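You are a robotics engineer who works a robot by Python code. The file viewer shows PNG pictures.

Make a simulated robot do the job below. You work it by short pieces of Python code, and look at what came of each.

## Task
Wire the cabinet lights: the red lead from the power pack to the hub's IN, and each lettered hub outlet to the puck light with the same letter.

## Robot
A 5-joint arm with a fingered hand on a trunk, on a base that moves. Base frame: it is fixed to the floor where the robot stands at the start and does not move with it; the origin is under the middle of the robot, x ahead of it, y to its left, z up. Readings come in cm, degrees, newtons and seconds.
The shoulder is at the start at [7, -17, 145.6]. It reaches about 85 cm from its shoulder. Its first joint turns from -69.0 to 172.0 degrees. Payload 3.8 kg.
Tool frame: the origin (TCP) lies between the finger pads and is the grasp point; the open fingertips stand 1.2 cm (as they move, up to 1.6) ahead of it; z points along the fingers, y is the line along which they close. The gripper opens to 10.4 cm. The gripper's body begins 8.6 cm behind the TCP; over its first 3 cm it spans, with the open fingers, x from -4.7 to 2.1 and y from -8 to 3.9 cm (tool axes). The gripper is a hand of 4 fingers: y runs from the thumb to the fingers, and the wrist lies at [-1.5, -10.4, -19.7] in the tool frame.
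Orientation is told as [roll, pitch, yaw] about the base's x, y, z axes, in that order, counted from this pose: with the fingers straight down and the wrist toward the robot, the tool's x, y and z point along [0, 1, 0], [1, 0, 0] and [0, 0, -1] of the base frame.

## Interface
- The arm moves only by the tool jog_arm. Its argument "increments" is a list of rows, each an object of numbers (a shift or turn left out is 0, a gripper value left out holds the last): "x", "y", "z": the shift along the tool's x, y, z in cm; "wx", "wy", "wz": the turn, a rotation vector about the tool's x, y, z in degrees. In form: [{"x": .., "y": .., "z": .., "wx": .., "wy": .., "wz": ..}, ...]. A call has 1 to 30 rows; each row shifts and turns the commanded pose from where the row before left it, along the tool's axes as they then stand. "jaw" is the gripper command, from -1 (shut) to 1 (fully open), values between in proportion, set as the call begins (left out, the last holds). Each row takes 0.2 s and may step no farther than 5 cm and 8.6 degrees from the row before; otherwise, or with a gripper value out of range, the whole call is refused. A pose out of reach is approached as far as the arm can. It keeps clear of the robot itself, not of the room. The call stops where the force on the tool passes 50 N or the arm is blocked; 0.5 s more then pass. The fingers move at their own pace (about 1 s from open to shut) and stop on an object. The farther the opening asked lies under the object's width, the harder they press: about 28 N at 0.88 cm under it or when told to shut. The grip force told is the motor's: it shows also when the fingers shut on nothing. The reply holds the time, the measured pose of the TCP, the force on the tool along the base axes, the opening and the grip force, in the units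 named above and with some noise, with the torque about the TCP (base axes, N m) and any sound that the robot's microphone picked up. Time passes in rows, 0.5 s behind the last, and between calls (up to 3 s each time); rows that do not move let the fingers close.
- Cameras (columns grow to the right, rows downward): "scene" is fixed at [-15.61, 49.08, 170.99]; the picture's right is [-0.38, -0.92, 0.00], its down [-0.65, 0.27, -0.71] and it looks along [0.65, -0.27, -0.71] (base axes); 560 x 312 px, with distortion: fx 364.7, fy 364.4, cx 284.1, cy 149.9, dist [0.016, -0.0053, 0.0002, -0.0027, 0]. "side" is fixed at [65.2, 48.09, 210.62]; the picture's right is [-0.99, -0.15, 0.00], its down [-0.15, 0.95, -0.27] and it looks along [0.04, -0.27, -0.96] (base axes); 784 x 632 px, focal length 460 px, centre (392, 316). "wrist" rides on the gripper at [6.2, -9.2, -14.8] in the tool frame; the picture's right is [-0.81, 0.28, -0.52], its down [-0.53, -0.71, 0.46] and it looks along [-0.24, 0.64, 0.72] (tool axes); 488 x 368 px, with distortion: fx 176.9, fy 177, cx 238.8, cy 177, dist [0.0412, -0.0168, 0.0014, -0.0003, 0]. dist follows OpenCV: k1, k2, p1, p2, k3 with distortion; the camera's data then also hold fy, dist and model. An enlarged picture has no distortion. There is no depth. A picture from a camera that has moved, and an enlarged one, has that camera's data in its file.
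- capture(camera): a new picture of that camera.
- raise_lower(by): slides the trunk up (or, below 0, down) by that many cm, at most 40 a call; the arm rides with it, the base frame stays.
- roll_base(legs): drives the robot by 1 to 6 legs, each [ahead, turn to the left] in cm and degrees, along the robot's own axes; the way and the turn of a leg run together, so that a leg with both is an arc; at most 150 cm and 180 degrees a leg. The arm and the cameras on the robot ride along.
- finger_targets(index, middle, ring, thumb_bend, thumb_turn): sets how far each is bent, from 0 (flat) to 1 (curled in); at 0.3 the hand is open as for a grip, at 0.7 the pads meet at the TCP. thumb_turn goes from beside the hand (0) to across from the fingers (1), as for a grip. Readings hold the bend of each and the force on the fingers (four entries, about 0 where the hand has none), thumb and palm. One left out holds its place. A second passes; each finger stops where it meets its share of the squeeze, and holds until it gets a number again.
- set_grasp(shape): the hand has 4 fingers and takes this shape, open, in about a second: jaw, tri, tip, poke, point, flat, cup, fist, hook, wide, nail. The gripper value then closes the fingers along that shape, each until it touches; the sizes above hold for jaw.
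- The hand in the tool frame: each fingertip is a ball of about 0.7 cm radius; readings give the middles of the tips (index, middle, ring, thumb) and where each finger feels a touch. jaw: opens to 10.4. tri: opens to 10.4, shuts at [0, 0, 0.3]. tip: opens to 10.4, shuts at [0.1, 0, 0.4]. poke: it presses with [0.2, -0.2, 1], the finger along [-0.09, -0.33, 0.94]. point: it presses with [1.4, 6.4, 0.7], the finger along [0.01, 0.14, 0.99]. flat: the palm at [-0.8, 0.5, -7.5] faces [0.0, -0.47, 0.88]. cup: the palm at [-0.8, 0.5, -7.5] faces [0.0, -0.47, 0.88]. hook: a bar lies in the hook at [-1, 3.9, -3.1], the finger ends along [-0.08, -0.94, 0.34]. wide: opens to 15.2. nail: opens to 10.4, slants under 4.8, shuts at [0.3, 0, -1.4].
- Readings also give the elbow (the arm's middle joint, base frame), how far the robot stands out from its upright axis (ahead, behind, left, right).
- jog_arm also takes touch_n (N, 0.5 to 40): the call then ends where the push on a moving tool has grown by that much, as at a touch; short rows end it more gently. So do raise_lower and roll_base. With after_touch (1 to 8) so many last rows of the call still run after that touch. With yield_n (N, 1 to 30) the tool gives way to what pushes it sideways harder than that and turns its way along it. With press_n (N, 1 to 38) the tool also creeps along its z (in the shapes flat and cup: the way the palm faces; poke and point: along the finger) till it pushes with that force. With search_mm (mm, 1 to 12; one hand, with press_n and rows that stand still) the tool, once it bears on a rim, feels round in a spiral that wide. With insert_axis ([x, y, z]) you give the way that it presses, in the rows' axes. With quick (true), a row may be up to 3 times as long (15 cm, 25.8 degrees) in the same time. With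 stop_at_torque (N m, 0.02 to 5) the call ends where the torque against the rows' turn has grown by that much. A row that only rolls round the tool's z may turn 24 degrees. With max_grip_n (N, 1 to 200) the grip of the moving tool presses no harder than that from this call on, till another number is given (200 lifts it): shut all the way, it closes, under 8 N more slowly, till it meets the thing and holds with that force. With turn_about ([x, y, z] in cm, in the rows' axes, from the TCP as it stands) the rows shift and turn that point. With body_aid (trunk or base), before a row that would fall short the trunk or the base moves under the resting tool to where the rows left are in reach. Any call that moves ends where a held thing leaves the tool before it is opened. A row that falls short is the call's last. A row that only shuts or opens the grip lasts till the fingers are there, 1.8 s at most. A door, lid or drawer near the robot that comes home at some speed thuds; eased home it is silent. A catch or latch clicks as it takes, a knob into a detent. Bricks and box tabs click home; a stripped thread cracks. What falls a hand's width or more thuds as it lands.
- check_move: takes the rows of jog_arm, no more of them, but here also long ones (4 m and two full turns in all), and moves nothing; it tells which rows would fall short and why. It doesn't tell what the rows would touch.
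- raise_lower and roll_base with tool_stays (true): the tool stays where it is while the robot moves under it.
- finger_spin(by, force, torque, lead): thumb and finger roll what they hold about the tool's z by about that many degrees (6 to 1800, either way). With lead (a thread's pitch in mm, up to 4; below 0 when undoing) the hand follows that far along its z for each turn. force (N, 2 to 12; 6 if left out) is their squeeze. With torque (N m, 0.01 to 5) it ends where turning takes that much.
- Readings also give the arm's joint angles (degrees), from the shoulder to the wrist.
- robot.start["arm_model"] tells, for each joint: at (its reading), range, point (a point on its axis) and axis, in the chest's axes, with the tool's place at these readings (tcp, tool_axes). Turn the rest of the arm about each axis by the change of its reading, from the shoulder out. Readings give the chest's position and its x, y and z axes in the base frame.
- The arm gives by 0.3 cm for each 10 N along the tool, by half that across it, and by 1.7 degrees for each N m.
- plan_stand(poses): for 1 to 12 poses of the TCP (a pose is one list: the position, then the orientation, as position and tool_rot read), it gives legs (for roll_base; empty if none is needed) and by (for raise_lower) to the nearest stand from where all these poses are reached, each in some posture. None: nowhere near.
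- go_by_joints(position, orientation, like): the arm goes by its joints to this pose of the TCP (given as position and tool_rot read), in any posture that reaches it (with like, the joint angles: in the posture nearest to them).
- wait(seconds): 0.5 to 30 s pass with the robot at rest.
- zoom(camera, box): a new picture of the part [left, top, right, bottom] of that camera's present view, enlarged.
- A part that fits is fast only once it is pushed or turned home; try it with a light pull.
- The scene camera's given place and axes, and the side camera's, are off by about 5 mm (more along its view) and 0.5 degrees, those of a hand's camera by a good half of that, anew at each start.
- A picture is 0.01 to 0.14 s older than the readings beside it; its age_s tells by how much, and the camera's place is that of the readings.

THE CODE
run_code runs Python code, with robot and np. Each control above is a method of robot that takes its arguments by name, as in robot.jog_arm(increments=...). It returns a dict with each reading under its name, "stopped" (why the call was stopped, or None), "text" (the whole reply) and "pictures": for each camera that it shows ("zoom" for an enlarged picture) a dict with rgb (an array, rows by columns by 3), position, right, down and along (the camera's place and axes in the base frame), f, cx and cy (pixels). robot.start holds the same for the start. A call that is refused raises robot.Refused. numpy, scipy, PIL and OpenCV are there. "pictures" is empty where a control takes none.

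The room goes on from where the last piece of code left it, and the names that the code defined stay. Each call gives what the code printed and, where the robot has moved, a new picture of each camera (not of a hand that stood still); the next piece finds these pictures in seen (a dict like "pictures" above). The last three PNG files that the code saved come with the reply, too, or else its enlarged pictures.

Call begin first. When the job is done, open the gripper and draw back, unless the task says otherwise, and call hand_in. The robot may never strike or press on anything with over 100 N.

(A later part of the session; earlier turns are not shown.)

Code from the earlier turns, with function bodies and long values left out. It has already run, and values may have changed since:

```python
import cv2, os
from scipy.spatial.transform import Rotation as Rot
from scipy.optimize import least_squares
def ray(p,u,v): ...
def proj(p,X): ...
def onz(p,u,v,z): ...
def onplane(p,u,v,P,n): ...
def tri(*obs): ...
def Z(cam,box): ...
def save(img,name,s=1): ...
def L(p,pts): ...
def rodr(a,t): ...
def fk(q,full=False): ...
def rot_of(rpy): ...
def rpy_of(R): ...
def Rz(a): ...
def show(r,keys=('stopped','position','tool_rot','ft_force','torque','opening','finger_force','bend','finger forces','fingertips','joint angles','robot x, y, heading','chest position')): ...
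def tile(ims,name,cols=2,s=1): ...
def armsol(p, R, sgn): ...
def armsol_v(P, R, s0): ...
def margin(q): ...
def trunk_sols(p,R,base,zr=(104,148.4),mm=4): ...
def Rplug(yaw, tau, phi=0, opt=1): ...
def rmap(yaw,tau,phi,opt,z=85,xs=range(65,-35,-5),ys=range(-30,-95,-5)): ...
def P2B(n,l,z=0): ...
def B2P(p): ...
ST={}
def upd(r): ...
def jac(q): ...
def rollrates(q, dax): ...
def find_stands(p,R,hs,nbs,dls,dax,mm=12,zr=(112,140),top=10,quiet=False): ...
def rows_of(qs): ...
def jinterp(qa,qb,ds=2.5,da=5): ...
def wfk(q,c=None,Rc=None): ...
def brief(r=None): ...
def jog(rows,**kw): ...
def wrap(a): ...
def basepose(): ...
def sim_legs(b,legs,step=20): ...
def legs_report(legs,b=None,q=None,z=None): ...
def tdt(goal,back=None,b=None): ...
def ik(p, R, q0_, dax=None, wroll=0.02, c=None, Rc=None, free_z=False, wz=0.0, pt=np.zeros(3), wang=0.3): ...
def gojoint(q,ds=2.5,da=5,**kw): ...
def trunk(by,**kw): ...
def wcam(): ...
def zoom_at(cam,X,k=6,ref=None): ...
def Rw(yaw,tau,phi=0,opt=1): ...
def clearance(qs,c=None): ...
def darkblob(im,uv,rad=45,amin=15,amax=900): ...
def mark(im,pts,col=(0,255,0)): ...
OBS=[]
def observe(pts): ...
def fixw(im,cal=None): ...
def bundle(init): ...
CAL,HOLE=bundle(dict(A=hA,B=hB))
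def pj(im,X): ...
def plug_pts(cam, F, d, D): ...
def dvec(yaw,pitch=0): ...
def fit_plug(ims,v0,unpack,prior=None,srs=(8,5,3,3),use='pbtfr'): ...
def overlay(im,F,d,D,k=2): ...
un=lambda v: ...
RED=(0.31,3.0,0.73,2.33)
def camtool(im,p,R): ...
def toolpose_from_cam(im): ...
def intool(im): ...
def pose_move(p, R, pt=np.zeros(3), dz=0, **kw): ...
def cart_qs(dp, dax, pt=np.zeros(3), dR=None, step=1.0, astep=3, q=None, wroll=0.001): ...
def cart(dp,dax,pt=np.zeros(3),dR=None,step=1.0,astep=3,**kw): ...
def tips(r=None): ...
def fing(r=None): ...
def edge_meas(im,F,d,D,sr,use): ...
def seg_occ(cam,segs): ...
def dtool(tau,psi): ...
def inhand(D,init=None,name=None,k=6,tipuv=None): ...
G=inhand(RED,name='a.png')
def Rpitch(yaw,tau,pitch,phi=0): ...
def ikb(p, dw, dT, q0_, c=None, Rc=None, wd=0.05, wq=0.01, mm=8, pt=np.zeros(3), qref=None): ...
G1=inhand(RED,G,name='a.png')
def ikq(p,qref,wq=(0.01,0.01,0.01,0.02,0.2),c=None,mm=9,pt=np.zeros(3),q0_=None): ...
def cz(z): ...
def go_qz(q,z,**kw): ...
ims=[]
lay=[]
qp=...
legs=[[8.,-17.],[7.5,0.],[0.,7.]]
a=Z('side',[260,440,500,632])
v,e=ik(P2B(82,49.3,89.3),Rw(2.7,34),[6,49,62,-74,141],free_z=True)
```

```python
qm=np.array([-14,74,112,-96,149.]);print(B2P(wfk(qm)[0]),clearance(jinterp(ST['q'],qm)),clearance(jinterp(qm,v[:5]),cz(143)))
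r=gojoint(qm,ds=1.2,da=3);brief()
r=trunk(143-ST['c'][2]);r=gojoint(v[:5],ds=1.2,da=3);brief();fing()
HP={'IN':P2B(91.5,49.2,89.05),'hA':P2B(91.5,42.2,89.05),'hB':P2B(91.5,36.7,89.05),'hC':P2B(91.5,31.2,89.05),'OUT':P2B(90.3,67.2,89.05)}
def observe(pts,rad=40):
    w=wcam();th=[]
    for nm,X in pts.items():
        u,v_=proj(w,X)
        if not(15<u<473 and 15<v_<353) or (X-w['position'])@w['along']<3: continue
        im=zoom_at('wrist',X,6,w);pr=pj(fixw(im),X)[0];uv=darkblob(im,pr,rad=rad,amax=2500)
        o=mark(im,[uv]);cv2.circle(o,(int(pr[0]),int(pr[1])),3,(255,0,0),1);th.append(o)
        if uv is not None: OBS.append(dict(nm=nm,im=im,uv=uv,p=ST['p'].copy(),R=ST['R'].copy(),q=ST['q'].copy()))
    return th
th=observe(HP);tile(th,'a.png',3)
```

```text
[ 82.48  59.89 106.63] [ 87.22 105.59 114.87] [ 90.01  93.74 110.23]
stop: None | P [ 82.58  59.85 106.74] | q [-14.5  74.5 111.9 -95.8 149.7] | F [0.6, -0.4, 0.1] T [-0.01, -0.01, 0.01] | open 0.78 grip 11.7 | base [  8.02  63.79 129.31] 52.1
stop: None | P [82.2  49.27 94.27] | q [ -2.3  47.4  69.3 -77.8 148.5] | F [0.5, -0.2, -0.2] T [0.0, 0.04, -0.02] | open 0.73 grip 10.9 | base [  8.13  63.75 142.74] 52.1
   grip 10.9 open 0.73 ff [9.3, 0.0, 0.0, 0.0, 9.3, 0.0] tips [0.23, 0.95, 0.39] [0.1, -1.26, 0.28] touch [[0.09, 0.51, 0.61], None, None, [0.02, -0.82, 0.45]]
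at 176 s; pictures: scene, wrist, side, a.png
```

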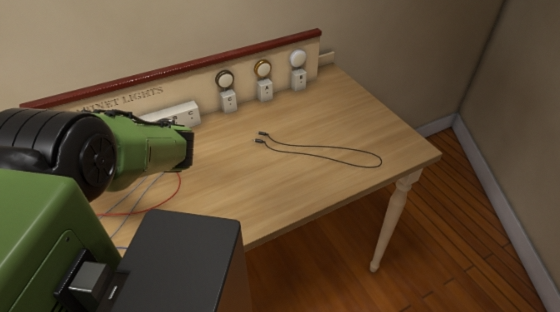

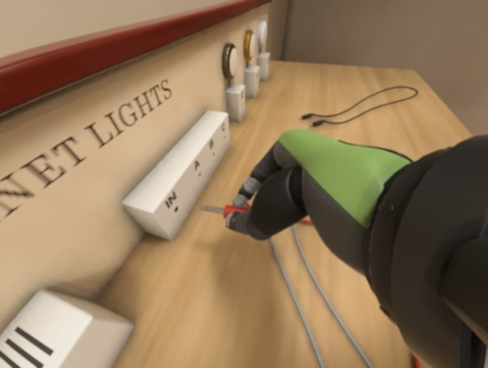

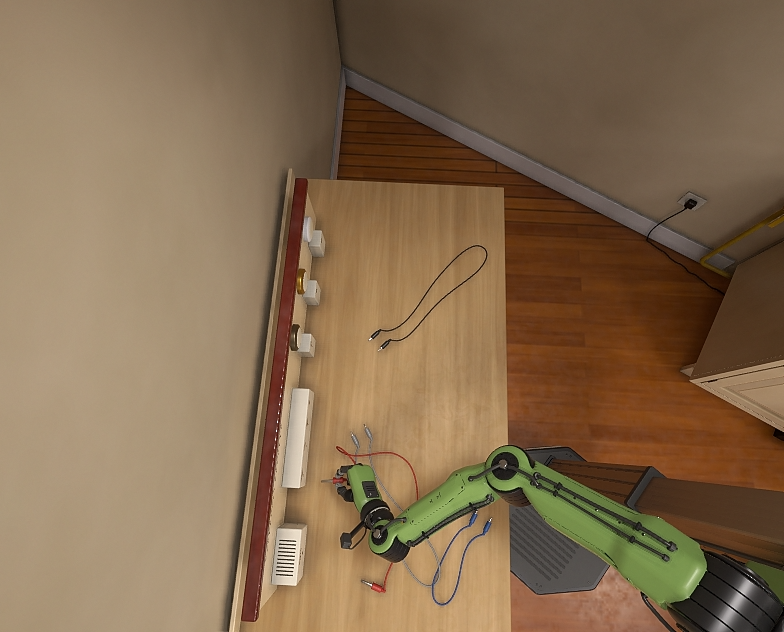

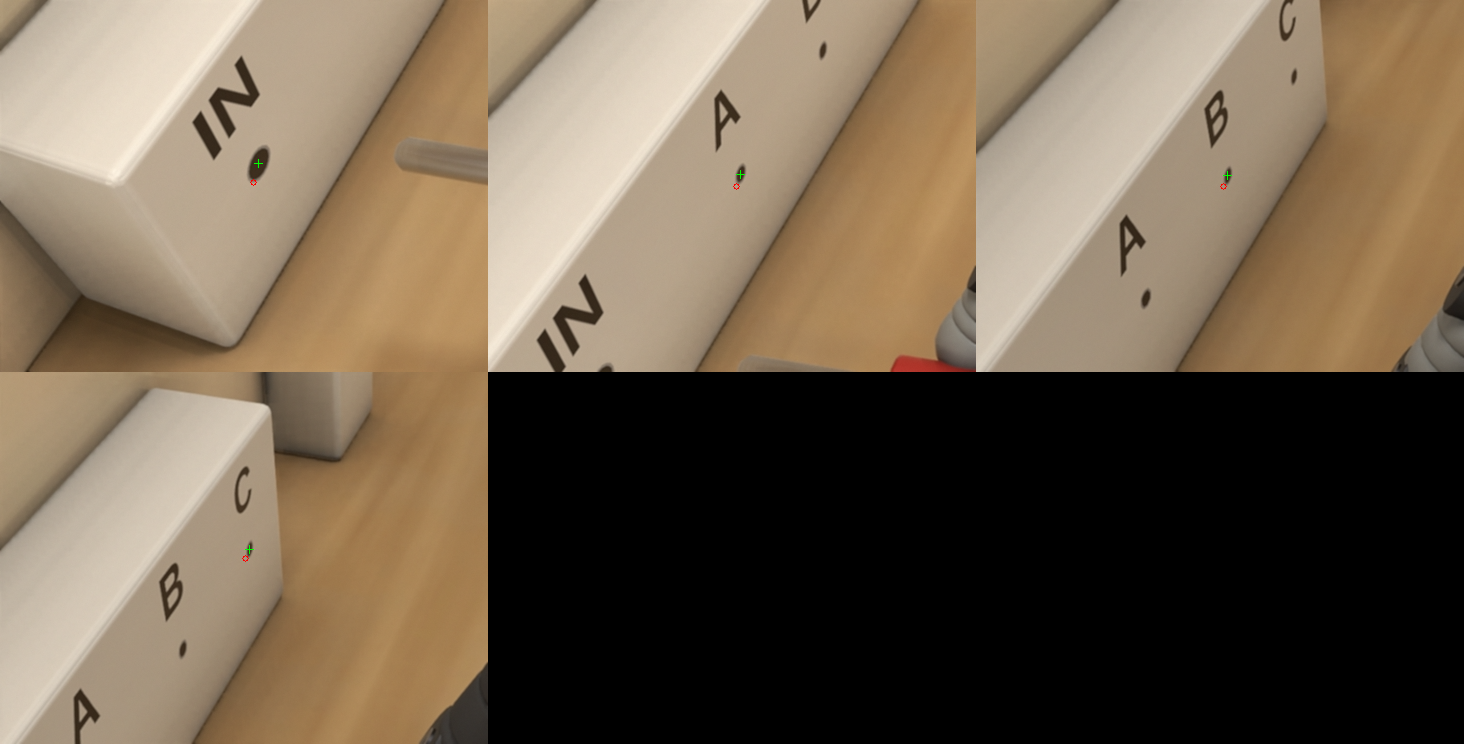

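```python
th=[]
dax=ST['R']@G1['d']
r=cart(P2B(-3,-6,-2),dax,dR=[0,0,15]);upd(robot.wait(seconds=0.5));brief();th+=observe(HP)
dax=ST['R']@G1['d']
r=cart(P2B(0,10,-1),dax,dR=[0,0,-10]);upd(robot.wait(seconds=0.5));brief();th+=observe(HP)
dax=ST['R']@G1['d']
r=cart(P2B(5,-4,3),dax,dR=[0,0,-5]);r=trunk(-4.5);upd(robot.wait(seconds=0.5));brief();th+=observe(HP)
tile(th,'a.png',5,0.6)
CAL,HOLE=bundle({**HOLE,**HP})
for n,X in HOLE.items(): print(n,X,B2P(X))
d=HOLE['IN']-HOLE['hC'];print(np.linalg.norm(d),np.degrees(np.arctan2(-d[0],d[1])))
```

```text
stop: None | P [79.11 43.45 92.33] | q [-23.9  54.   76.2 -61.4 154.5] | F [0.0, -0.4, -0.8] T [0.0, 0.01, 0.04] | open 0.65 grip 11.1 | base [  8.14  63.75 142.74] 52.1
stop: None | P [79.08 53.39 91.31] | q [ -5.8  43.8  74.5 -74.3 150.4] | F [0.0, -1.3, 0.1] T [0.0, -0.01, 0.0] | open 0.64 grip 11.2 | base [  8.14  63.75 142.74] 52.1
stop: None | P [84.14 49.23 89.71] | q [  2.4  46.5  61.7 -72.7 145.8] | F [-0.2, -0.3, -0.4] T [0.04, 0.02, -0.02] | open 0.77 grip 11.2 | base [  8.04  63.84 138.97] 52.1
code21:17: RuntimeWarning: invalid value encountered in sqrt
  print('rms px',np.sqrt(np.mean(s.fun[:-6]**2)),'cal',s.x[:6].round(3),'sd',np.sqrt(np.diag(cov)).round(3))
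rms px 1.4905940384571854 cal [-0.19  0.24 -0.26  0.33  0.15  0.39] sd [0.07 0.07 0.05 0.12 0.14 0.1  0.04 0.03 0.06 0.05 0.03 0.05 0.06 0.04 0.08  nan  nan  nan 0.08 0.07 0.09 0.09 0.1  0.1  0.11 0.14 0.12]
[[-1.3, 1.8], [2.2, -1.9], [2.7, -3.4], [-0.7, 1.7], [-1.5, 1.4], [-0.7, -2.0], [0.3, -3.3], [0.7, -1.8], [1.6, -2.4], [0.1, 2.9], [-1.1, 1.8], [1.9, -0.6], [1.8, 2.6], [-0.9, 1.1], [-1.1, 1.2], [-2.9, -0.9], [-2.5, 1.4], [-1.0, 2.8], [0.5, 1.2], [0.9, 0.9], [1.5, 0.7], [0.1, -0.7], [-0.2, -0.3], [-0.3, -0.5], [-0.5, -0.7], [1.8, -0.8], [1.5, -0.4], [1.3, -0.4], [1.0, -0.1], [0.0, -0.0], [-0.4, -1.1], [-1.5, -0.4], [-1.6, -0.1], [-1.7, 0.1]]
A [92.02 10.46 89.07] [92.61  0.78 89.07]
B [93.4  -4.48 89.12] [ 92.42 -14.22  89.12]
IN [86.06 58.1  89.07] [91.66 48.78 89.07]
OUT [-71.47  -1.3  291.38] [-71.21   6.18 291.38]
hA [86.7  51.13 89.1 ] [91.57 41.78 89.1 ]
hB [87.17 45.67 89.16] [91.47 36.31 89.16]
hC [87.65 40.26 89.22] [91.38 30.88 89.22]
17.910070089387105 5.111976274012546
at 186 s; pictures: scene, wrist, side, a.png
```

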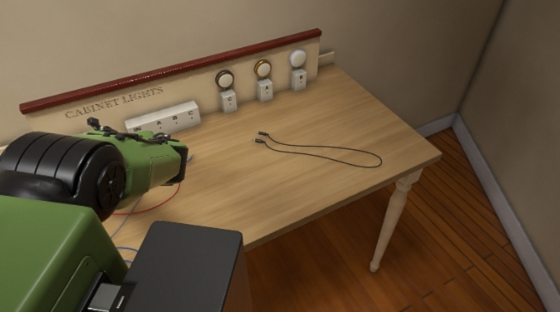

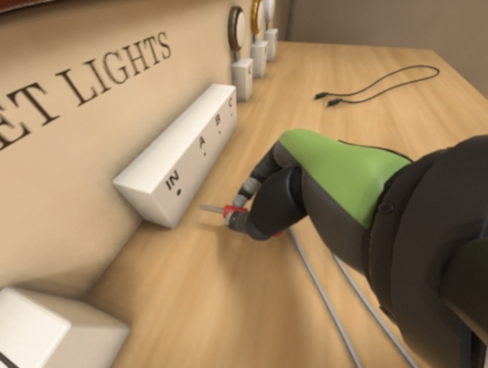

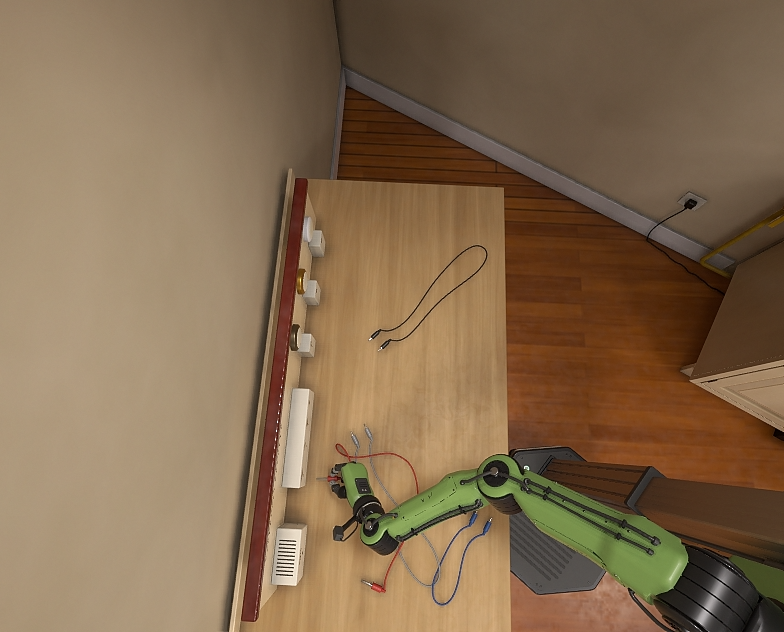

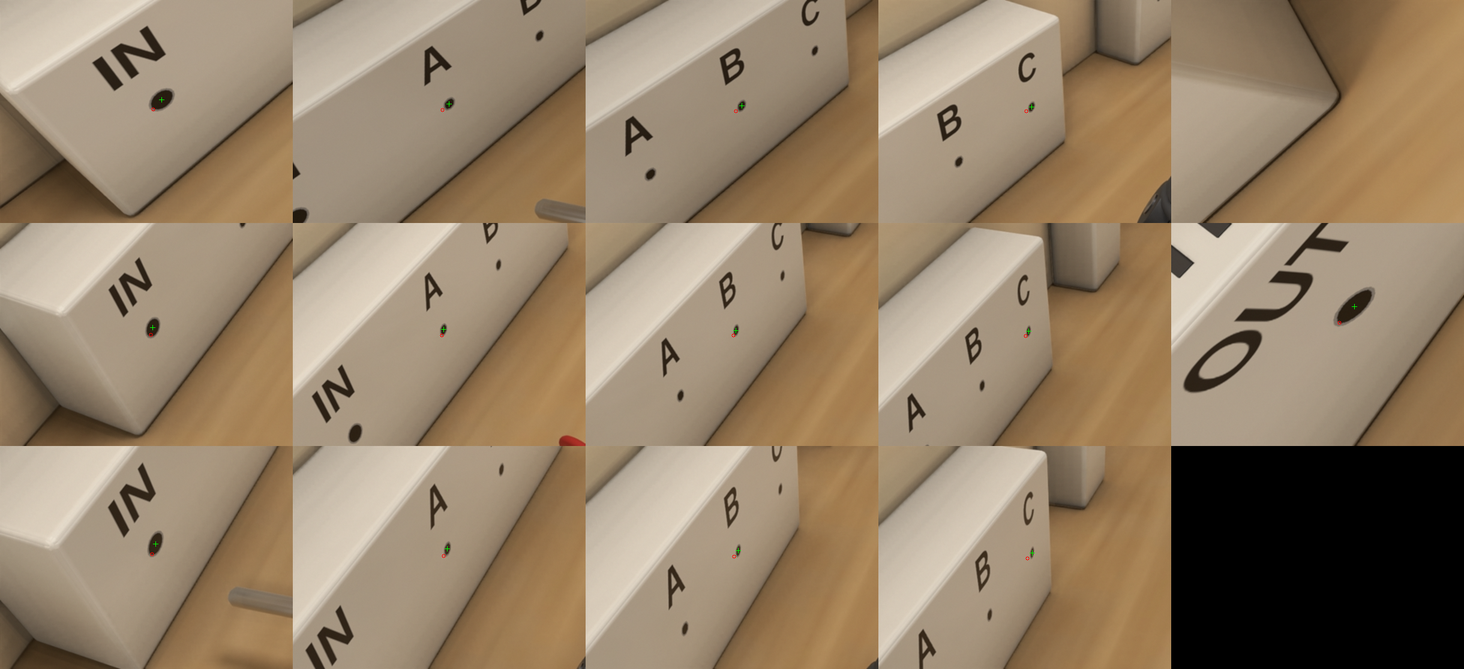

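```python
def bundle(init,quiet=True):
    names=sorted(set(o['nm'] for o in OBS))
    def f(v):
        r=[]
        for o in OBS:
            i=names.index(o['nm']);r+=list(pj(fixw(o['im'],v[:6]),v[7+3*i:10+3*i])[0]-o['uv'])
        return np.r_[np.array(r)/1.5,v[:3]/0.3,v[3:6]/0.3,(v[9::3]-v[6])/0.02]
    s=least_squares(f,np.r_[CAL,89.05,np.concatenate([init[n] for n in names])])
    print('rms px',1.5*np.sqrt(np.mean(s.fun[:2*len(OBS)]**2)),'cal',s.x[:7].round(3))
    return s.x[:6],{n:s.x[7+3*i:10+3*i] for i,n in enumerate(names)}
HOLE['OUT']=HP['OUT'];CAL,HOLE=bundle(HOLE)
for n,X in HOLE.items(): print(n,X,B2P(X))
d=HOLE['IN']-HOLE['hC'];print(np.linalg.norm(d),np.degrees(np.arctan2(-d[0],d[1])))
d=HOLE['A']-HOLE['B'];print(np.linalg.norm(d),np.degrees(np.arctan2(-d[0],d[1])))
cs=[camtool(o['im'],o['p'],o['R']) for o in OBS]
CT=np.mean([c[0] for c in cs],0);CR=Rot.from_matrix([c[1] for c in cs]).mean().as_matrix();print(CT,np.std([c[0] for c in cs],0))
G=inhand(RED,G1,name='a.png')
sdv=robot.capture(camera='side')['pictures']['side']
im=zoom_at('side',ST['p'],6,sdv)
p,R=toolpose_from_cam(wcam())
save(overlay(im,p+R@G['F'],R@G['d'],RED,k=2)[400:900,450:1100],'b.png',1.5)
print('plug dir',R@G['d'],np.degrees(np.arctan2((R@G['d'])[1],(R@G['d'])[0])))
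```

```text
rms px 1.5162625708802107 cal [-0.17  0.19 -0.24  0.24  0.1   0.38 89.1 ]
A [92.   10.45 89.1 ] [92.58  0.78 89.1 ]
B [93.41 -4.48 89.11] [ 92.43 -14.22  89.11]
IN [86.03 58.1  89.1 ] [91.63 48.79 89.1 ]
OUT [82.81 75.89 89.1 ] [90.29 66.82 89.1 ]
hA [86.69 51.13 89.1 ] [91.56 41.79 89.1 ]
hB [87.21 45.64 89.11] [91.5  36.27 89.11]
hC [87.74 40.15 89.11] [91.45 30.76 89.11]
18.035445317136187 5.426857535238723
14.994960911738 5.403628933396834
[  6.3   -9.65 -14.85] [0.09 0.06 0.11]
in hand: F [ 0.83 -0.16  1.66] tau 33.2 psi -2.4 tip [ 3.33 -0.28  3.3 ] res 0.25 pinch behind front 1.28 off axis [ 0.44  0.   -0.67]
plug dir [0.98 0.19 0.  ] 10.7195673587882
at 186 s; pictures: a.png, b.png
```

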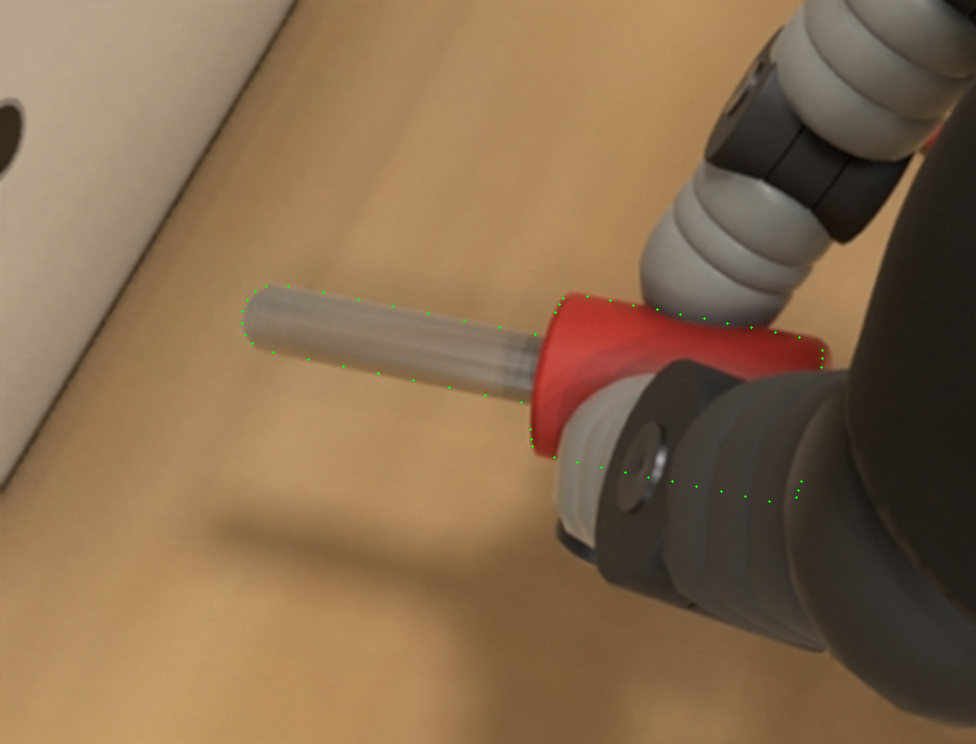

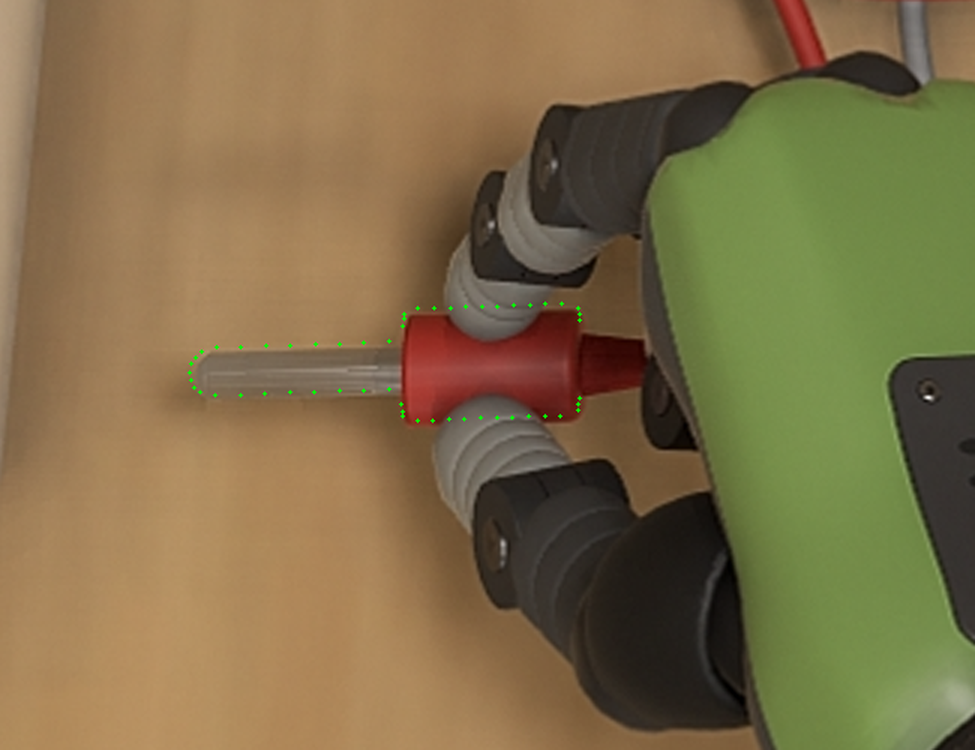

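```python
NAX=dvec(5.4);LAX=np.cross([0,0,1],NAX)
def nlz(v): return np.array([v@NAX,v@LAX,v[2]])
def plug_world(G,w=None):
    p,R=toolpose_from_cam(wcam() if w is None else w);return p+R@G['tip'],R@G['d']
def align(G,hole,gap,off=(0,0),step=0.7):
    tip,d=plug_world(G);goal=hole-gap*NAX+off[0]*LAX+[0,0,off[1]]
    ax=np.cross(d,NAX);dR=ax/max(np.linalg.norm(ax),1e-9)*np.degrees(np.arcsin(np.linalg.norm(ax)))
    r=cart(goal-tip,wfk(ST['q'])[1]@G['d'],pt=G['tip'],dR=dR,step=step,astep=2)
    return report(G,hole)
def report(G,hole):
    tip,d=plug_world(G);e=nlz(tip-hole);dd=nlz(d);print('tip-hole (n,l,z)',e,'yaw %.1f pitch %.1f'%(np.degrees(dd[1]),np.degrees(dd[2])),'roll %.0f'%np.degrees(np.arcsin(-ST['R'][2,1])),'F',nlz(np.array(ST['r']['ft_force'])),'stop',ST['r']['stopped']);return e
def views(G,hole,name='a.png'):
    w=wcam();im=fixw(zoom_at('wrist',hole-0.8*NAX,6,w));p,R=toolpose_from_cam(w)
    o=overlay(im,p+R@G['F'],R@G['d'],G['D']);x=(pj(im,hole)[0]+.5)*2-.5;cv2.drawMarker(o,(int(x[0]),int(x[1])),(255,0,0),cv2.MARKER_CROSS,9,1)
    s=zoom_at('side',hole-1.5*NAX,6,SDV);o2=cv2.resize(s['rgb'][316-93:316+93,392-100:392+100],None,fx=4,fy=4,interpolation=cv2.INTER_CUBIC)
    tile([o,o2],name,2);return im,s
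SDV=sdv
e=align(G,HOLE['IN'],0.6);e=align(G,HOLE['IN'],0.5);brief();fing()
G=inhand(RED,G);report(G,HOLE['IN'])
im,s=views(G,HOLE['IN'])
```

```text
tip-hole (n,l,z) [-0.39 -0.05  0.01] yaw 0.8 pitch 0.2 roll 4 F [ 0.07 -0.31 -0.6 ] stop None
tip-hole (n,l,z) [-0.52 -0.07  0.06] yaw 0.7 pitch 0.1 roll 4 F [-0.06  0.41  0.5 ] stop None
stop: None | P [86.5  48.56 90.01] | q [ 10.9  46.   50.6 -69.8 144.2] | F [-0.1, 0.4, 0.5] T [0.02, -0.02, 0.0] | open 0.77 grip 12.1 | base [  8.05  63.84 138.97] 52.1
   grip 12.1 open 0.77 ff [8.8, 0.0, 0.0, 0.1, 8.4, 0.1] tips [0.23, 0.95, 0.39] [0.06, -1.18, 0.23] touch [[0.12, 0.48, 0.52], None, None, [0.03, -0.75, 0.49]]
in hand: F [ 0.76 -0.16  1.73] tau 33.7 psi -4.3 tip [ 3.25 -0.39  3.39] res 0.25 pinch behind front 1.30 off axis [ 0.47  0.01 -0.7 ]
tip-hole (n,l,z) [-0.54  0.04 -0.05] yaw 2.6 pitch -0.2 roll 4 F [-0.06  0.41  0.5 ] stop None
at 188 s; pictures: scene, wrist, side, a.png
```

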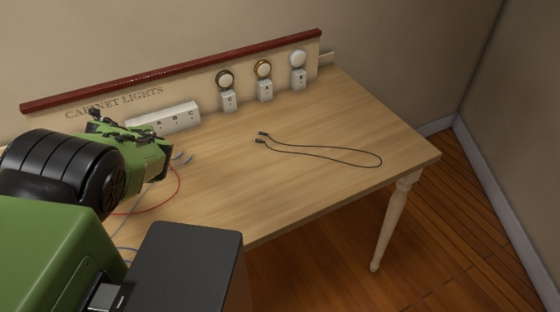

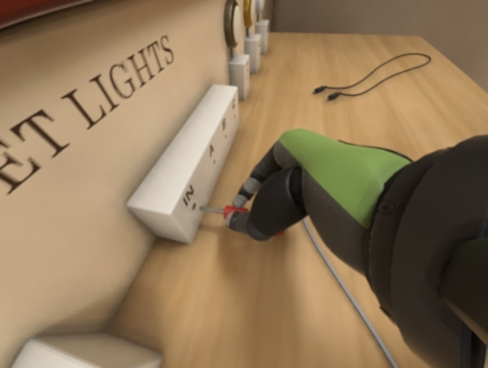

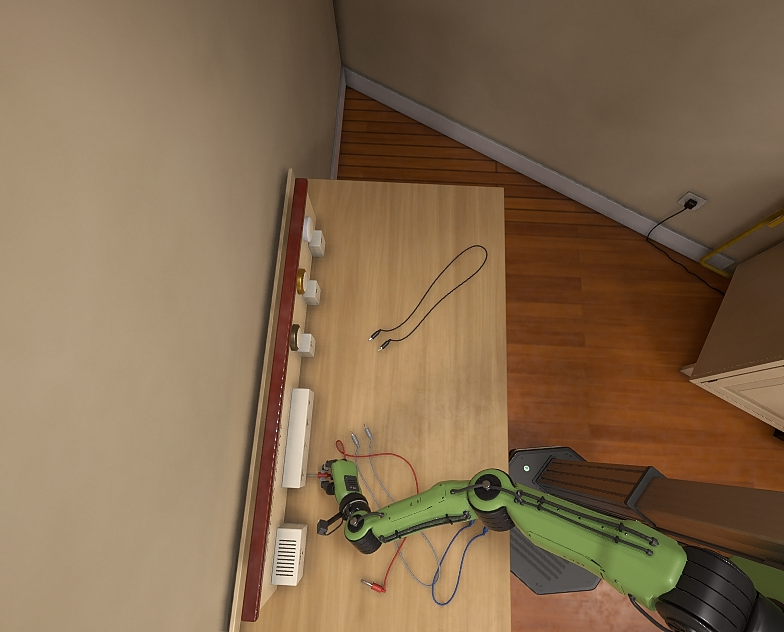

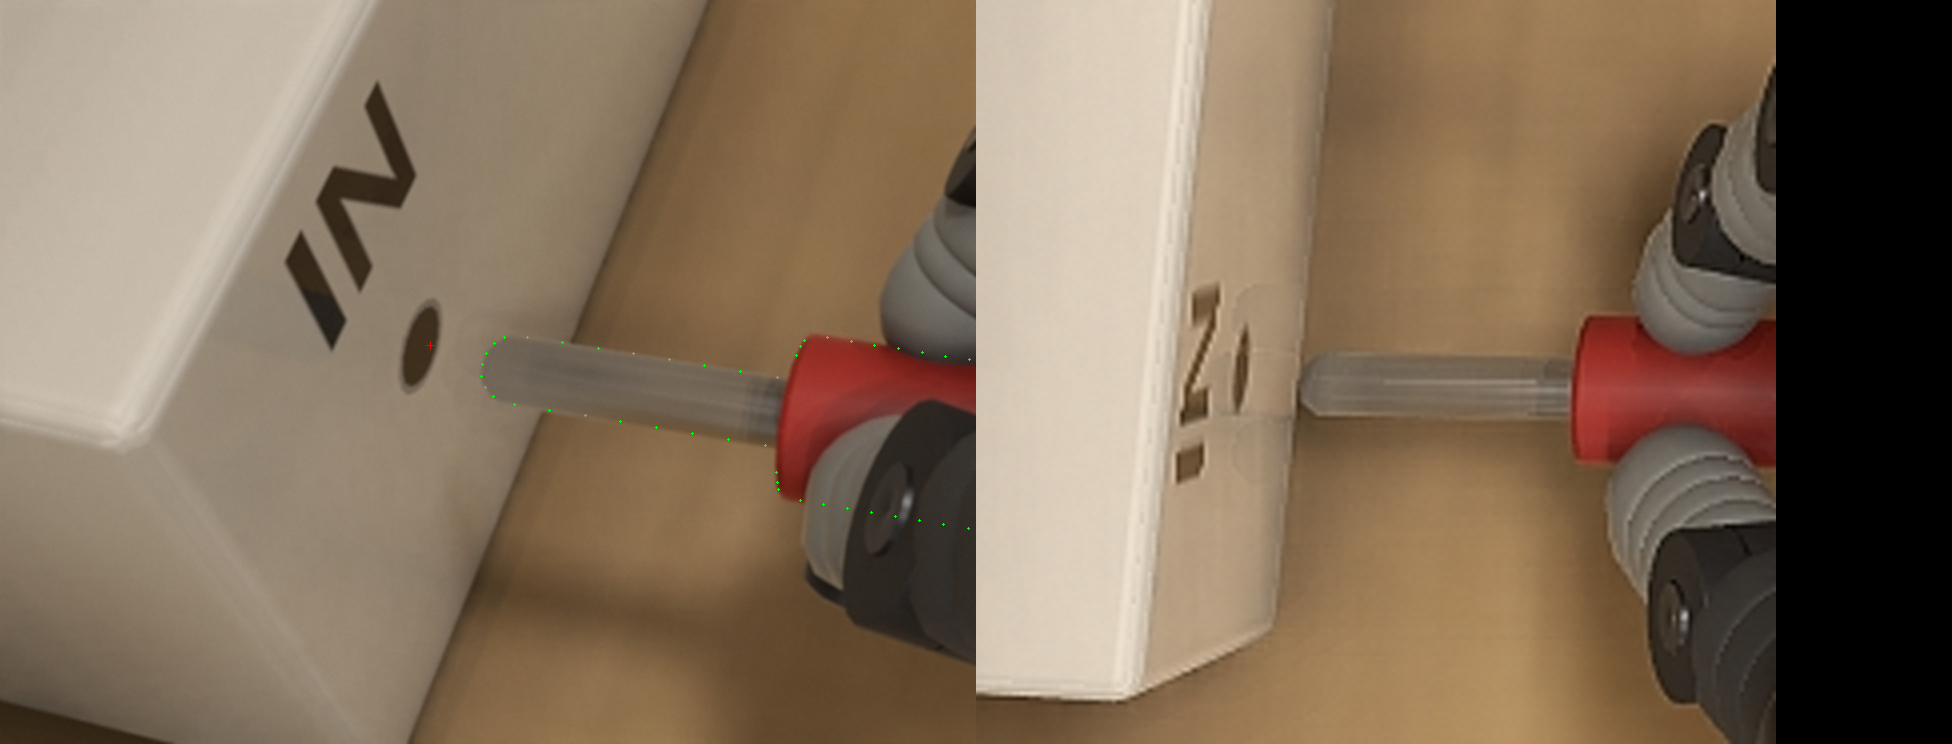

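```python
def shift_to(im,X,uv):
    o=dict(im);e=uv-pj(im,X)[0];o['cx']=im['cx']+e[0];o['cy']=im['cy']+e[1];return o
SIDEOFF={}
def measure(G,hn,name='a.png',side=True,find=True):
    hole=HOLE[hn];D=G['D'];w=wcam();p,R=toolpose_from_cam(w)
    im=fixw(zoom_at('wrist',p+R@G['F']+0.25*D[1]*NAX,6,w));uv=darkblob(im,pj(im,hole)[0],rad=14,amax=2500) if find else None
    if uv is not None: im=shift_to(im,hole,uv)
    r=ST['r'];ti,tt=np.array(r['fingertips'][0]),np.array(r['fingertips'][3]);W=lambda x:p+R@x
    oc=seg_occ(im['position'],[(W(tt),W(tt+np.array([0,-1.3,-1.5])),1.0),(W(tt+np.array([0,-1.3,-1.5])),W(np.array([0,-3.5,-5.])),1.5)])
    im['occ']=lambda P:oc(P) or (P-hole)@NAX>-0.05;ims=[im];uv2=None
    if side:
        s=zoom_at('side',hole-1.5*NAX,6,SDV);s=dict(s)
        if hn in SIDEOFF: s['cx']+=SIDEOFF[hn][0];s['cy']+=SIDEOFF[hn][1]
        else:
            g=cv2.GaussianBlur(cv2.cvtColor(s['rgb'],cv2.COLOR_RGB2GRAY).astype(np.float32),(0,0),0.7);u0=pj(s,hole)[0]
            x0,y0=np.round(u0).astype(int);win=g[y0-12:y0+13,x0-6:x0+9];bg=np.median(win);wt=np.clip(bg-win-0.12*bg,0,None)
            n,lab,st,ce=cv2.connectedComponentsWithStats((wt>0).astype(np.uint8));c0=np.array([6,12])
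            i=1+np.argmin(np.linalg.norm(ce[1:]-c0,axis=1)+20*(st[1:,4]<4));wt=wt*(lab==i);yy,xx=np.indices(win.shape)
            uv2=np.array([x0-6+(wt*xx).sum()/wt.sum(),y0-12+(wt*yy).sum()/wt.sum()]);SIDEOFF[hn]=uv2-u0;s=shift_to(s,hole,uv2)
        oc2=seg_occ(s['position'],[(W(tt),W(tt+np.array([0,-1.3,-1.5])),0.9),(W(ti),W(ti+np.array([0,1,-1.5])),0.8)])
        s['occ']=lambda P:oc2(P) or (P-hole)@NAX>-0.05;ims.append(s)
    F0=W(G['F']);d0=R@G['d'];y0_=np.degrees(np.arctan2(d0[1],d0[0]));p0_=np.degrees(np.arcsin(d0[2]))
    un=lambda v:(v[:3],dvec(v[3],v[4]),D)
    v,e=fit_plug(ims,[*F0,y0_,p0_],un,lambda v:np.r_[(v[:3]-F0)/(0.3 if side else 0.1),(v[3]-y0_)/2,(v[4]-p0_)/2],srs=(6,4,3,2.5,2.5))
    F,d,_=un(v);G2=dict(G);G2.update(F=R.T@(F-p),d=R.T@d);G2['tip']=G2['F']+D[1]*G2['d'];G2['psi']=np.degrees(np.arcsin(G2['d'][1]));G2['tau']=np.degrees(np.arctan2(G2['d'][2],G2['d'][0]))
    tip=F+D[1]*d;dd=nlz(d)
    print('measured tip-hole',nlz(tip-hole),'front-hole',nlz(F-hole),'yaw %.1f pitch %.1f res %.2f'%(np.degrees(dd[1]),np.degrees(dd[2]),e),'| in hand F',G2['F'],'tau %.1f psi %.1f'%(G2['tau'],G2['psi']),'| hole seen',uv is not None,SIDEOFF.get(hn))
    os_=[]
    for k,i in enumerate(ims):
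        kk=2 if k==0 else 4;o=overlay(i,F,d,D,kk);x=(pj(i,hole)[0]+.5)*kk-.5;cv2.drawMarker(o,(int(x[0]),int(x[1])),(255,0,0),cv2.MARKER_CROSS,9,1)
        os_.append(o[100:650] if k==0 else o[316*4-275:316*4+275,392*4-330:392*4+430])
    if name: save(np.concatenate(os_,1),name,0.85)
    return G2
G=measure(G,'IN')
e=align(G,HOLE['IN'],0.35)
G=measure(G,'IN','b.png')
```

```text
measured tip-hole [-0.65  0.06  0.03] front-hole [-3.65 -0.06  0.06] yaw 2.4 pitch -0.6 res 0.27 | in hand F [ 0.72 -0.2   1.59] tau 34.0 psi -4.1 | hole seen True [1.63 1.65]
tip-hole (n,l,z) [-0.35  0.18 -0.1 ] yaw 0.6 pitch 0.1 roll 5 F [ 0.48 -0.25 -0.6 ] stop None
measured tip-hole [-0.38  0.13  0.03] front-hole [-3.38  0.1   0.04] yaw 0.6 pitch -0.2 res 0.25 | in hand F [ 0.78 -0.17  1.45] tau 34.3 psi -4.0 | hole seen True [1.63 1.65]
at 189 s; pictures: scene, wrist, side, a.png, b.png
```

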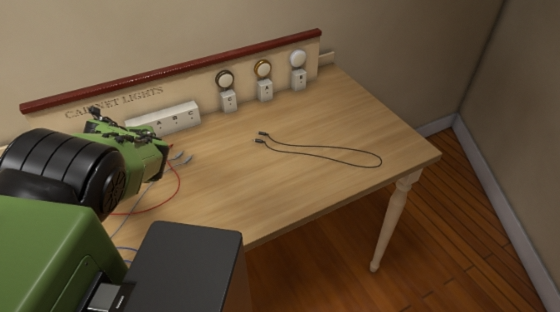

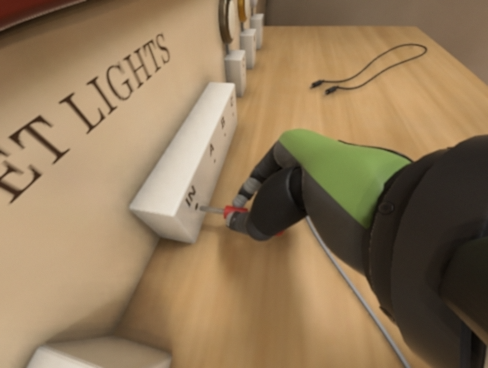

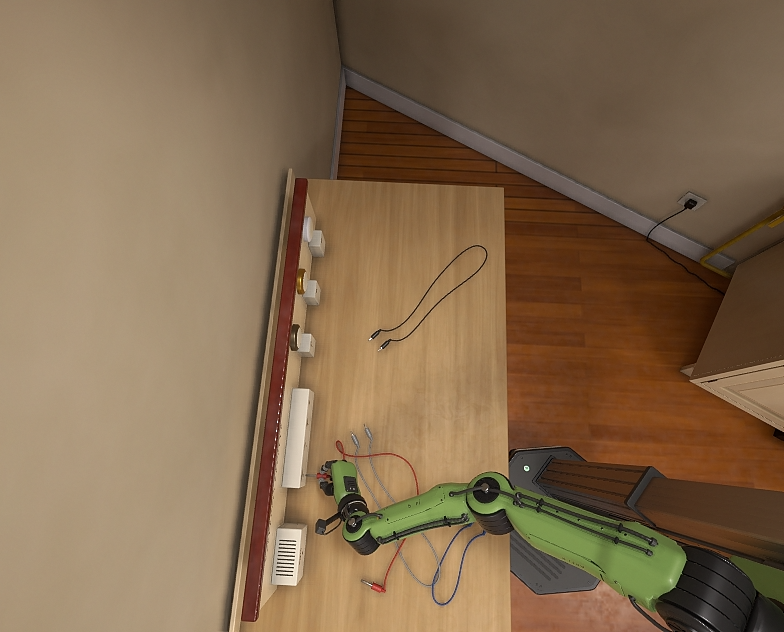

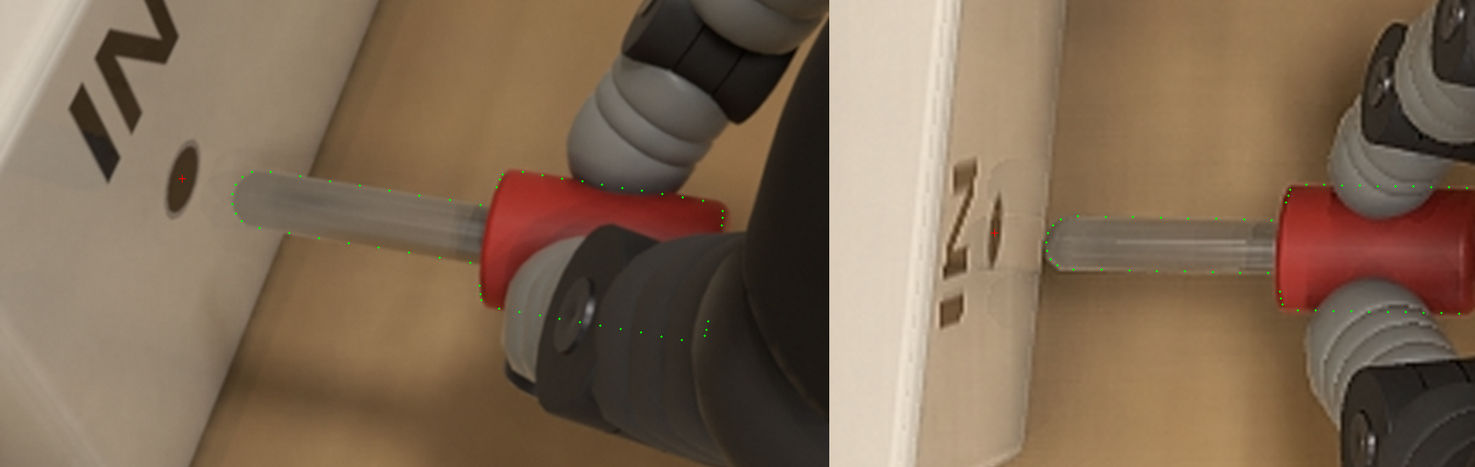

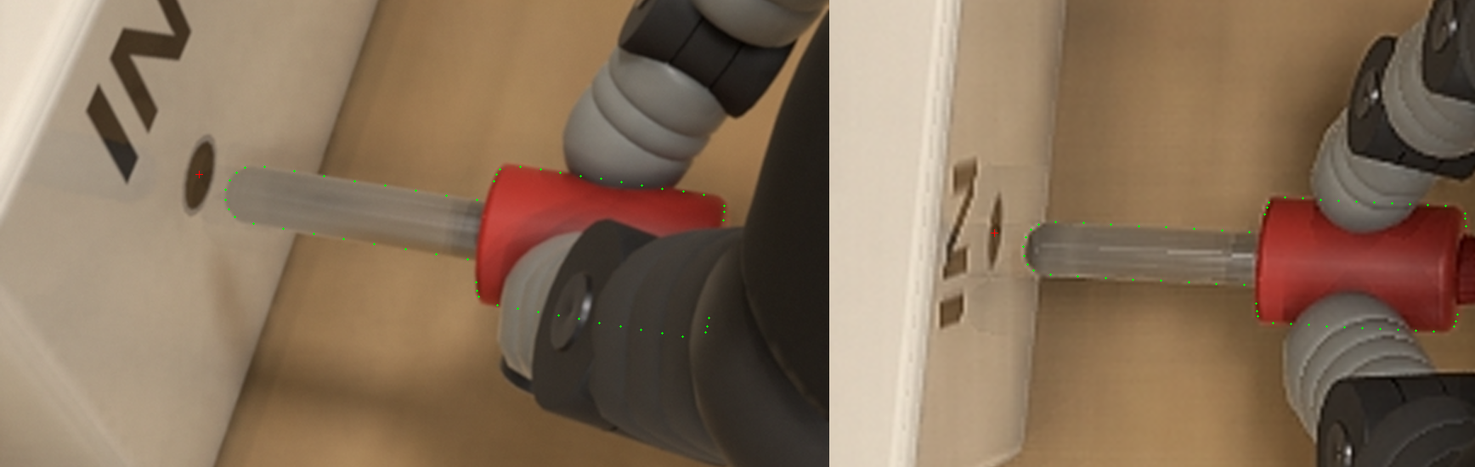

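```python
_measure=measure
def measure(G,hn,name='a.png',**k):
    G2=_measure(G,hn,name,**k);p,R=toolpose_from_cam(wcam());G2['err']=nlz(p+R@G2['tip']-HOLE[hn]);G2['dw']=R@G2['d'];return G2
def mv(G,dn=0,dl=0,dz=0,dR=None,step=0.5,pt=None,**kw):
    r=cart(dn*NAX+dl*LAX+[0,0,dz],wfk(ST['q'])[1]@G['d'],pt=G['tip'] if pt is None else pt,dR=dR,step=step,astep=2,**kw)
    print('  moved: stop',r['stopped'],'| F',nlz(np.array(r['ft_force'])),'| TCP',nlz(ST['p']),'grip',r['finger_force'],r.get('sound',''));return r
mv(G,0.1,-0.13,-0.03)
G=measure(G,'IN','a.png')
if np.hypot(*G['err'][1:])<0.1:
    r=mv(G,1.2,-G['err'][1],-G['err'][2],step=0.15,touch_n=4);print(r['text'])
    G=measure(G,'IN','b.png',find=False)
```

```text
moved: stop None | F [-0.1   0.01  0.  ] | TCP [86.35 49.56 89.9 ] grip 10.9 
measured tip-hole [-0.23  0.04  0.  ] front-hole [-3.23 -0.01 -0.  ] yaw 0.8 pitch 0.1 res 0.25 | in hand F [ 0.87 -0.16  1.55] tau 33.9 psi -4.3 | hole seen True [1.63 1.65]
  moved: stop None | F [-0.45  1.65 -0.6 ] | TCP [87.44 49.33 90.04] grip 11.2 
t: 191.9
position: [82.41, 57.34, 90.04]
tool_rot: [33.6, 6.2, -88.3]
ft_force: [-0.6, 1.6, -0.6]
torque: [0.0, 0.02, 0.01]
opening: 0.75
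finger_force: 11.2
shape: tip
bend: [0.68, 1.0, 1.0, 0.65, 1.0]
finger forces: [8.5, 0.0, 0.0, 0.0, 8.6, 0.0]
fingertips: [[0.23, 0.95, 0.39], [-0.98, -0.39, -5.89], [-2.54, -0.38, -6.61], [0.19, -1.3, 0.3]]
touch: [[0.14, 0.44, 0.5], -, -, [0.03, -0.77, 0.52]]
joint angles: [16.2, 45.7, 0.0, 43.2, 0.0, -66.1, 143.5]
elbow: [44.94, 56.66, 117.01]
joints allow a turn about the tool's z of: [0.0, 0.0]
trunk travel left (down, up): [-84.1, 9.9]
robot x, y, heading: [1.39, 64.25, 58.1]
stands out: [43.7, 27.2, 30.9, 74.4]
chest position: [1.34, 64.34, 138.97]
chest axes: [[0.528, 0.8493, -0.0001], [-0.8493, 0.528, 0.0003], [0.0003, -0.0001, 1.0]]
measured tip-hole [ 0.87 -0.02 -0.28] front-hole [-2.12 -0.08 -0.14] yaw 1.2 pitch -2.6 res 0.28 | in hand F [ 0.68 -0.21  1.7 ] tau 36.7 psi -4.5 | hole seen False [1.63 1.65]
at 192 s; pictures: scene, wrist, side, a.png, b.png
```

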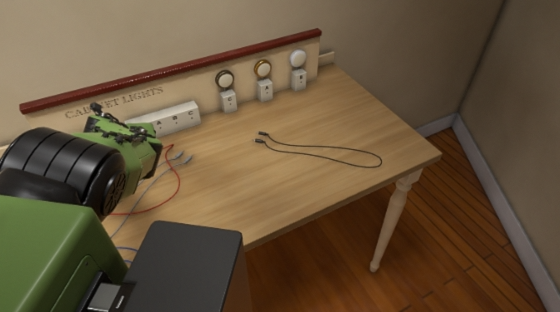

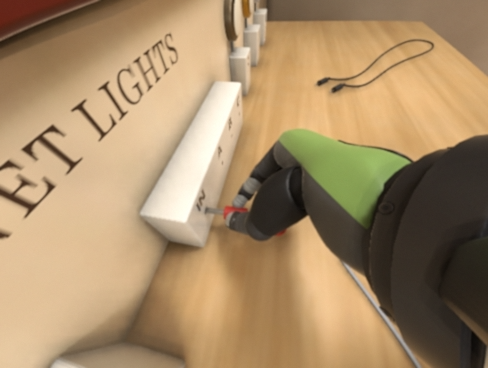

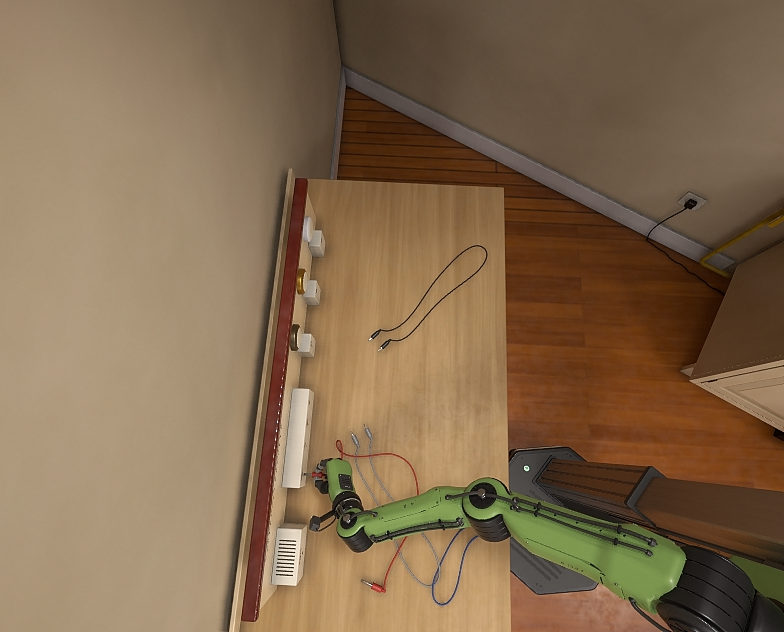

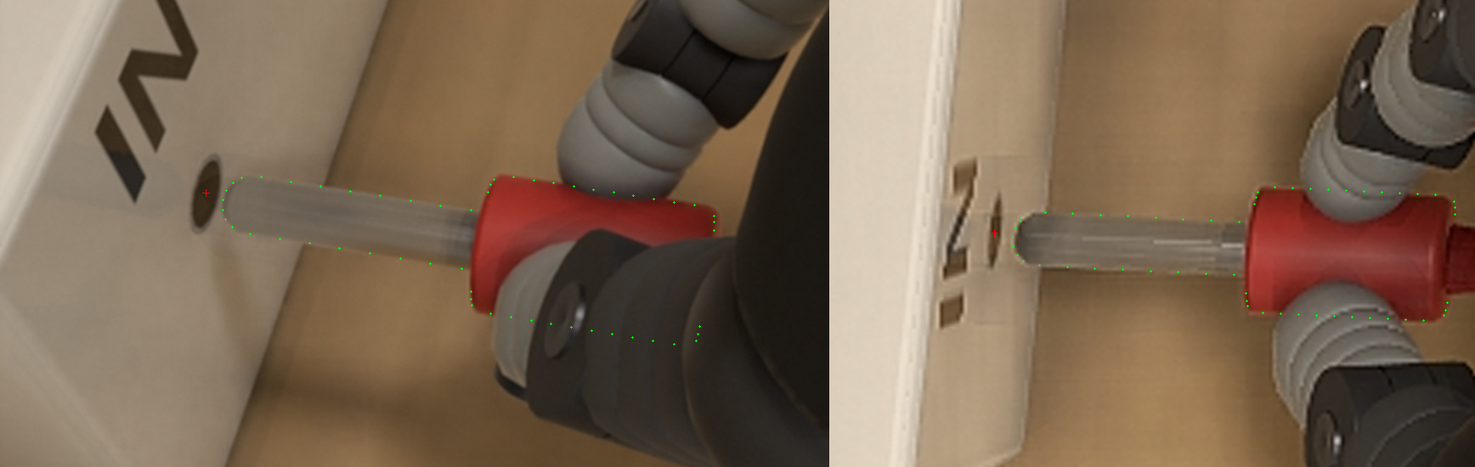

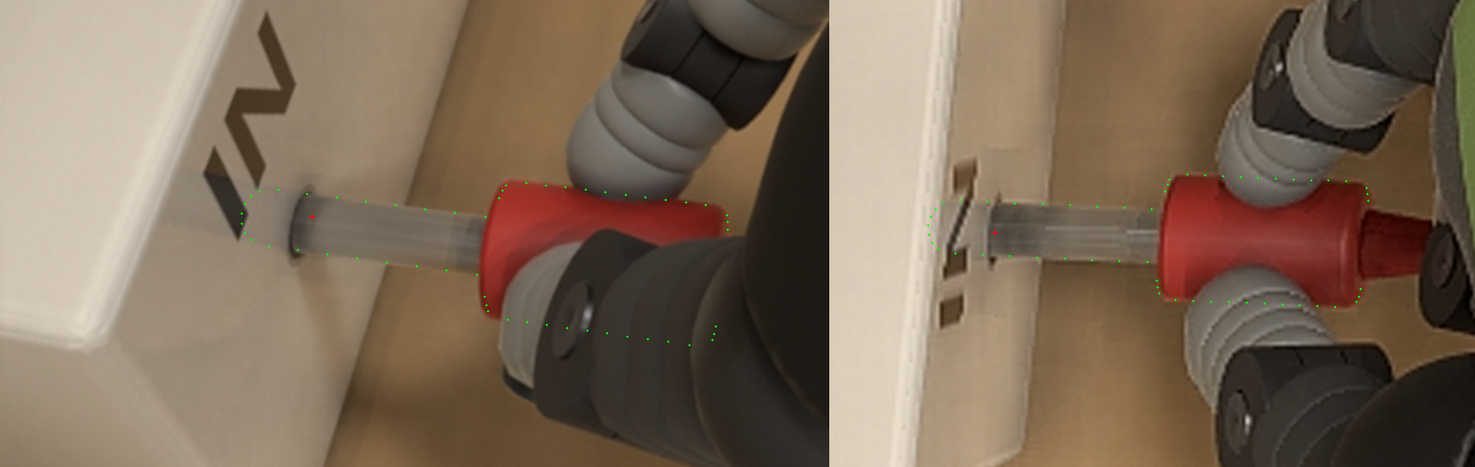

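```python
Gs=dict(G);Gs['d']=ST['R'].T@NAX
qs=cart_qs(2.3*NAX,wfk(ST['q'])[1]@Gs['d'],G['F']);print(qs[-1])
r=mv(Gs,1.2,0.12,-0.08,step=0.15,pt=G['F'],touch_n=10);fing();print(r['text'].split('\n')[-1])
G=measure(G,'IN','a.png',find=False)
```

```text
[ 25.73  45.66  28.87 -56.98 138.84]
  moved: stop None | F [-3.4   0.12  5.  ] | TCP [88.44 49.52 90.11] grip 5.3 
   grip 5.3 open 0.09 ff [5.1, 0.0, 0.0, 0.0, 4.6, 0.0] tips [0.22, 0.5, 0.38] [-0.03, -0.76, 0.19] touch [[-0.13, 0.34, 0.66], None, None, [-0.16, -0.35, 0.57]]
chest axes: [[0.528, 0.8492, 0.0006], [-0.8492, 0.528, -0.0007], [-0.0009, -0.0001, 1.0]]
measured tip-hole [ 2.31 -0.07 -0.12] front-hole [-0.67  0.01 -0.42] yaw -1.7 pitch 5.7 res 0.45 | in hand F [ 0.77 -0.07  2.24] tau 27.9 psi -2.7 | hole seen False [1.63 1.65]
at 194 s; pictures: scene, wrist, side, a.png
```

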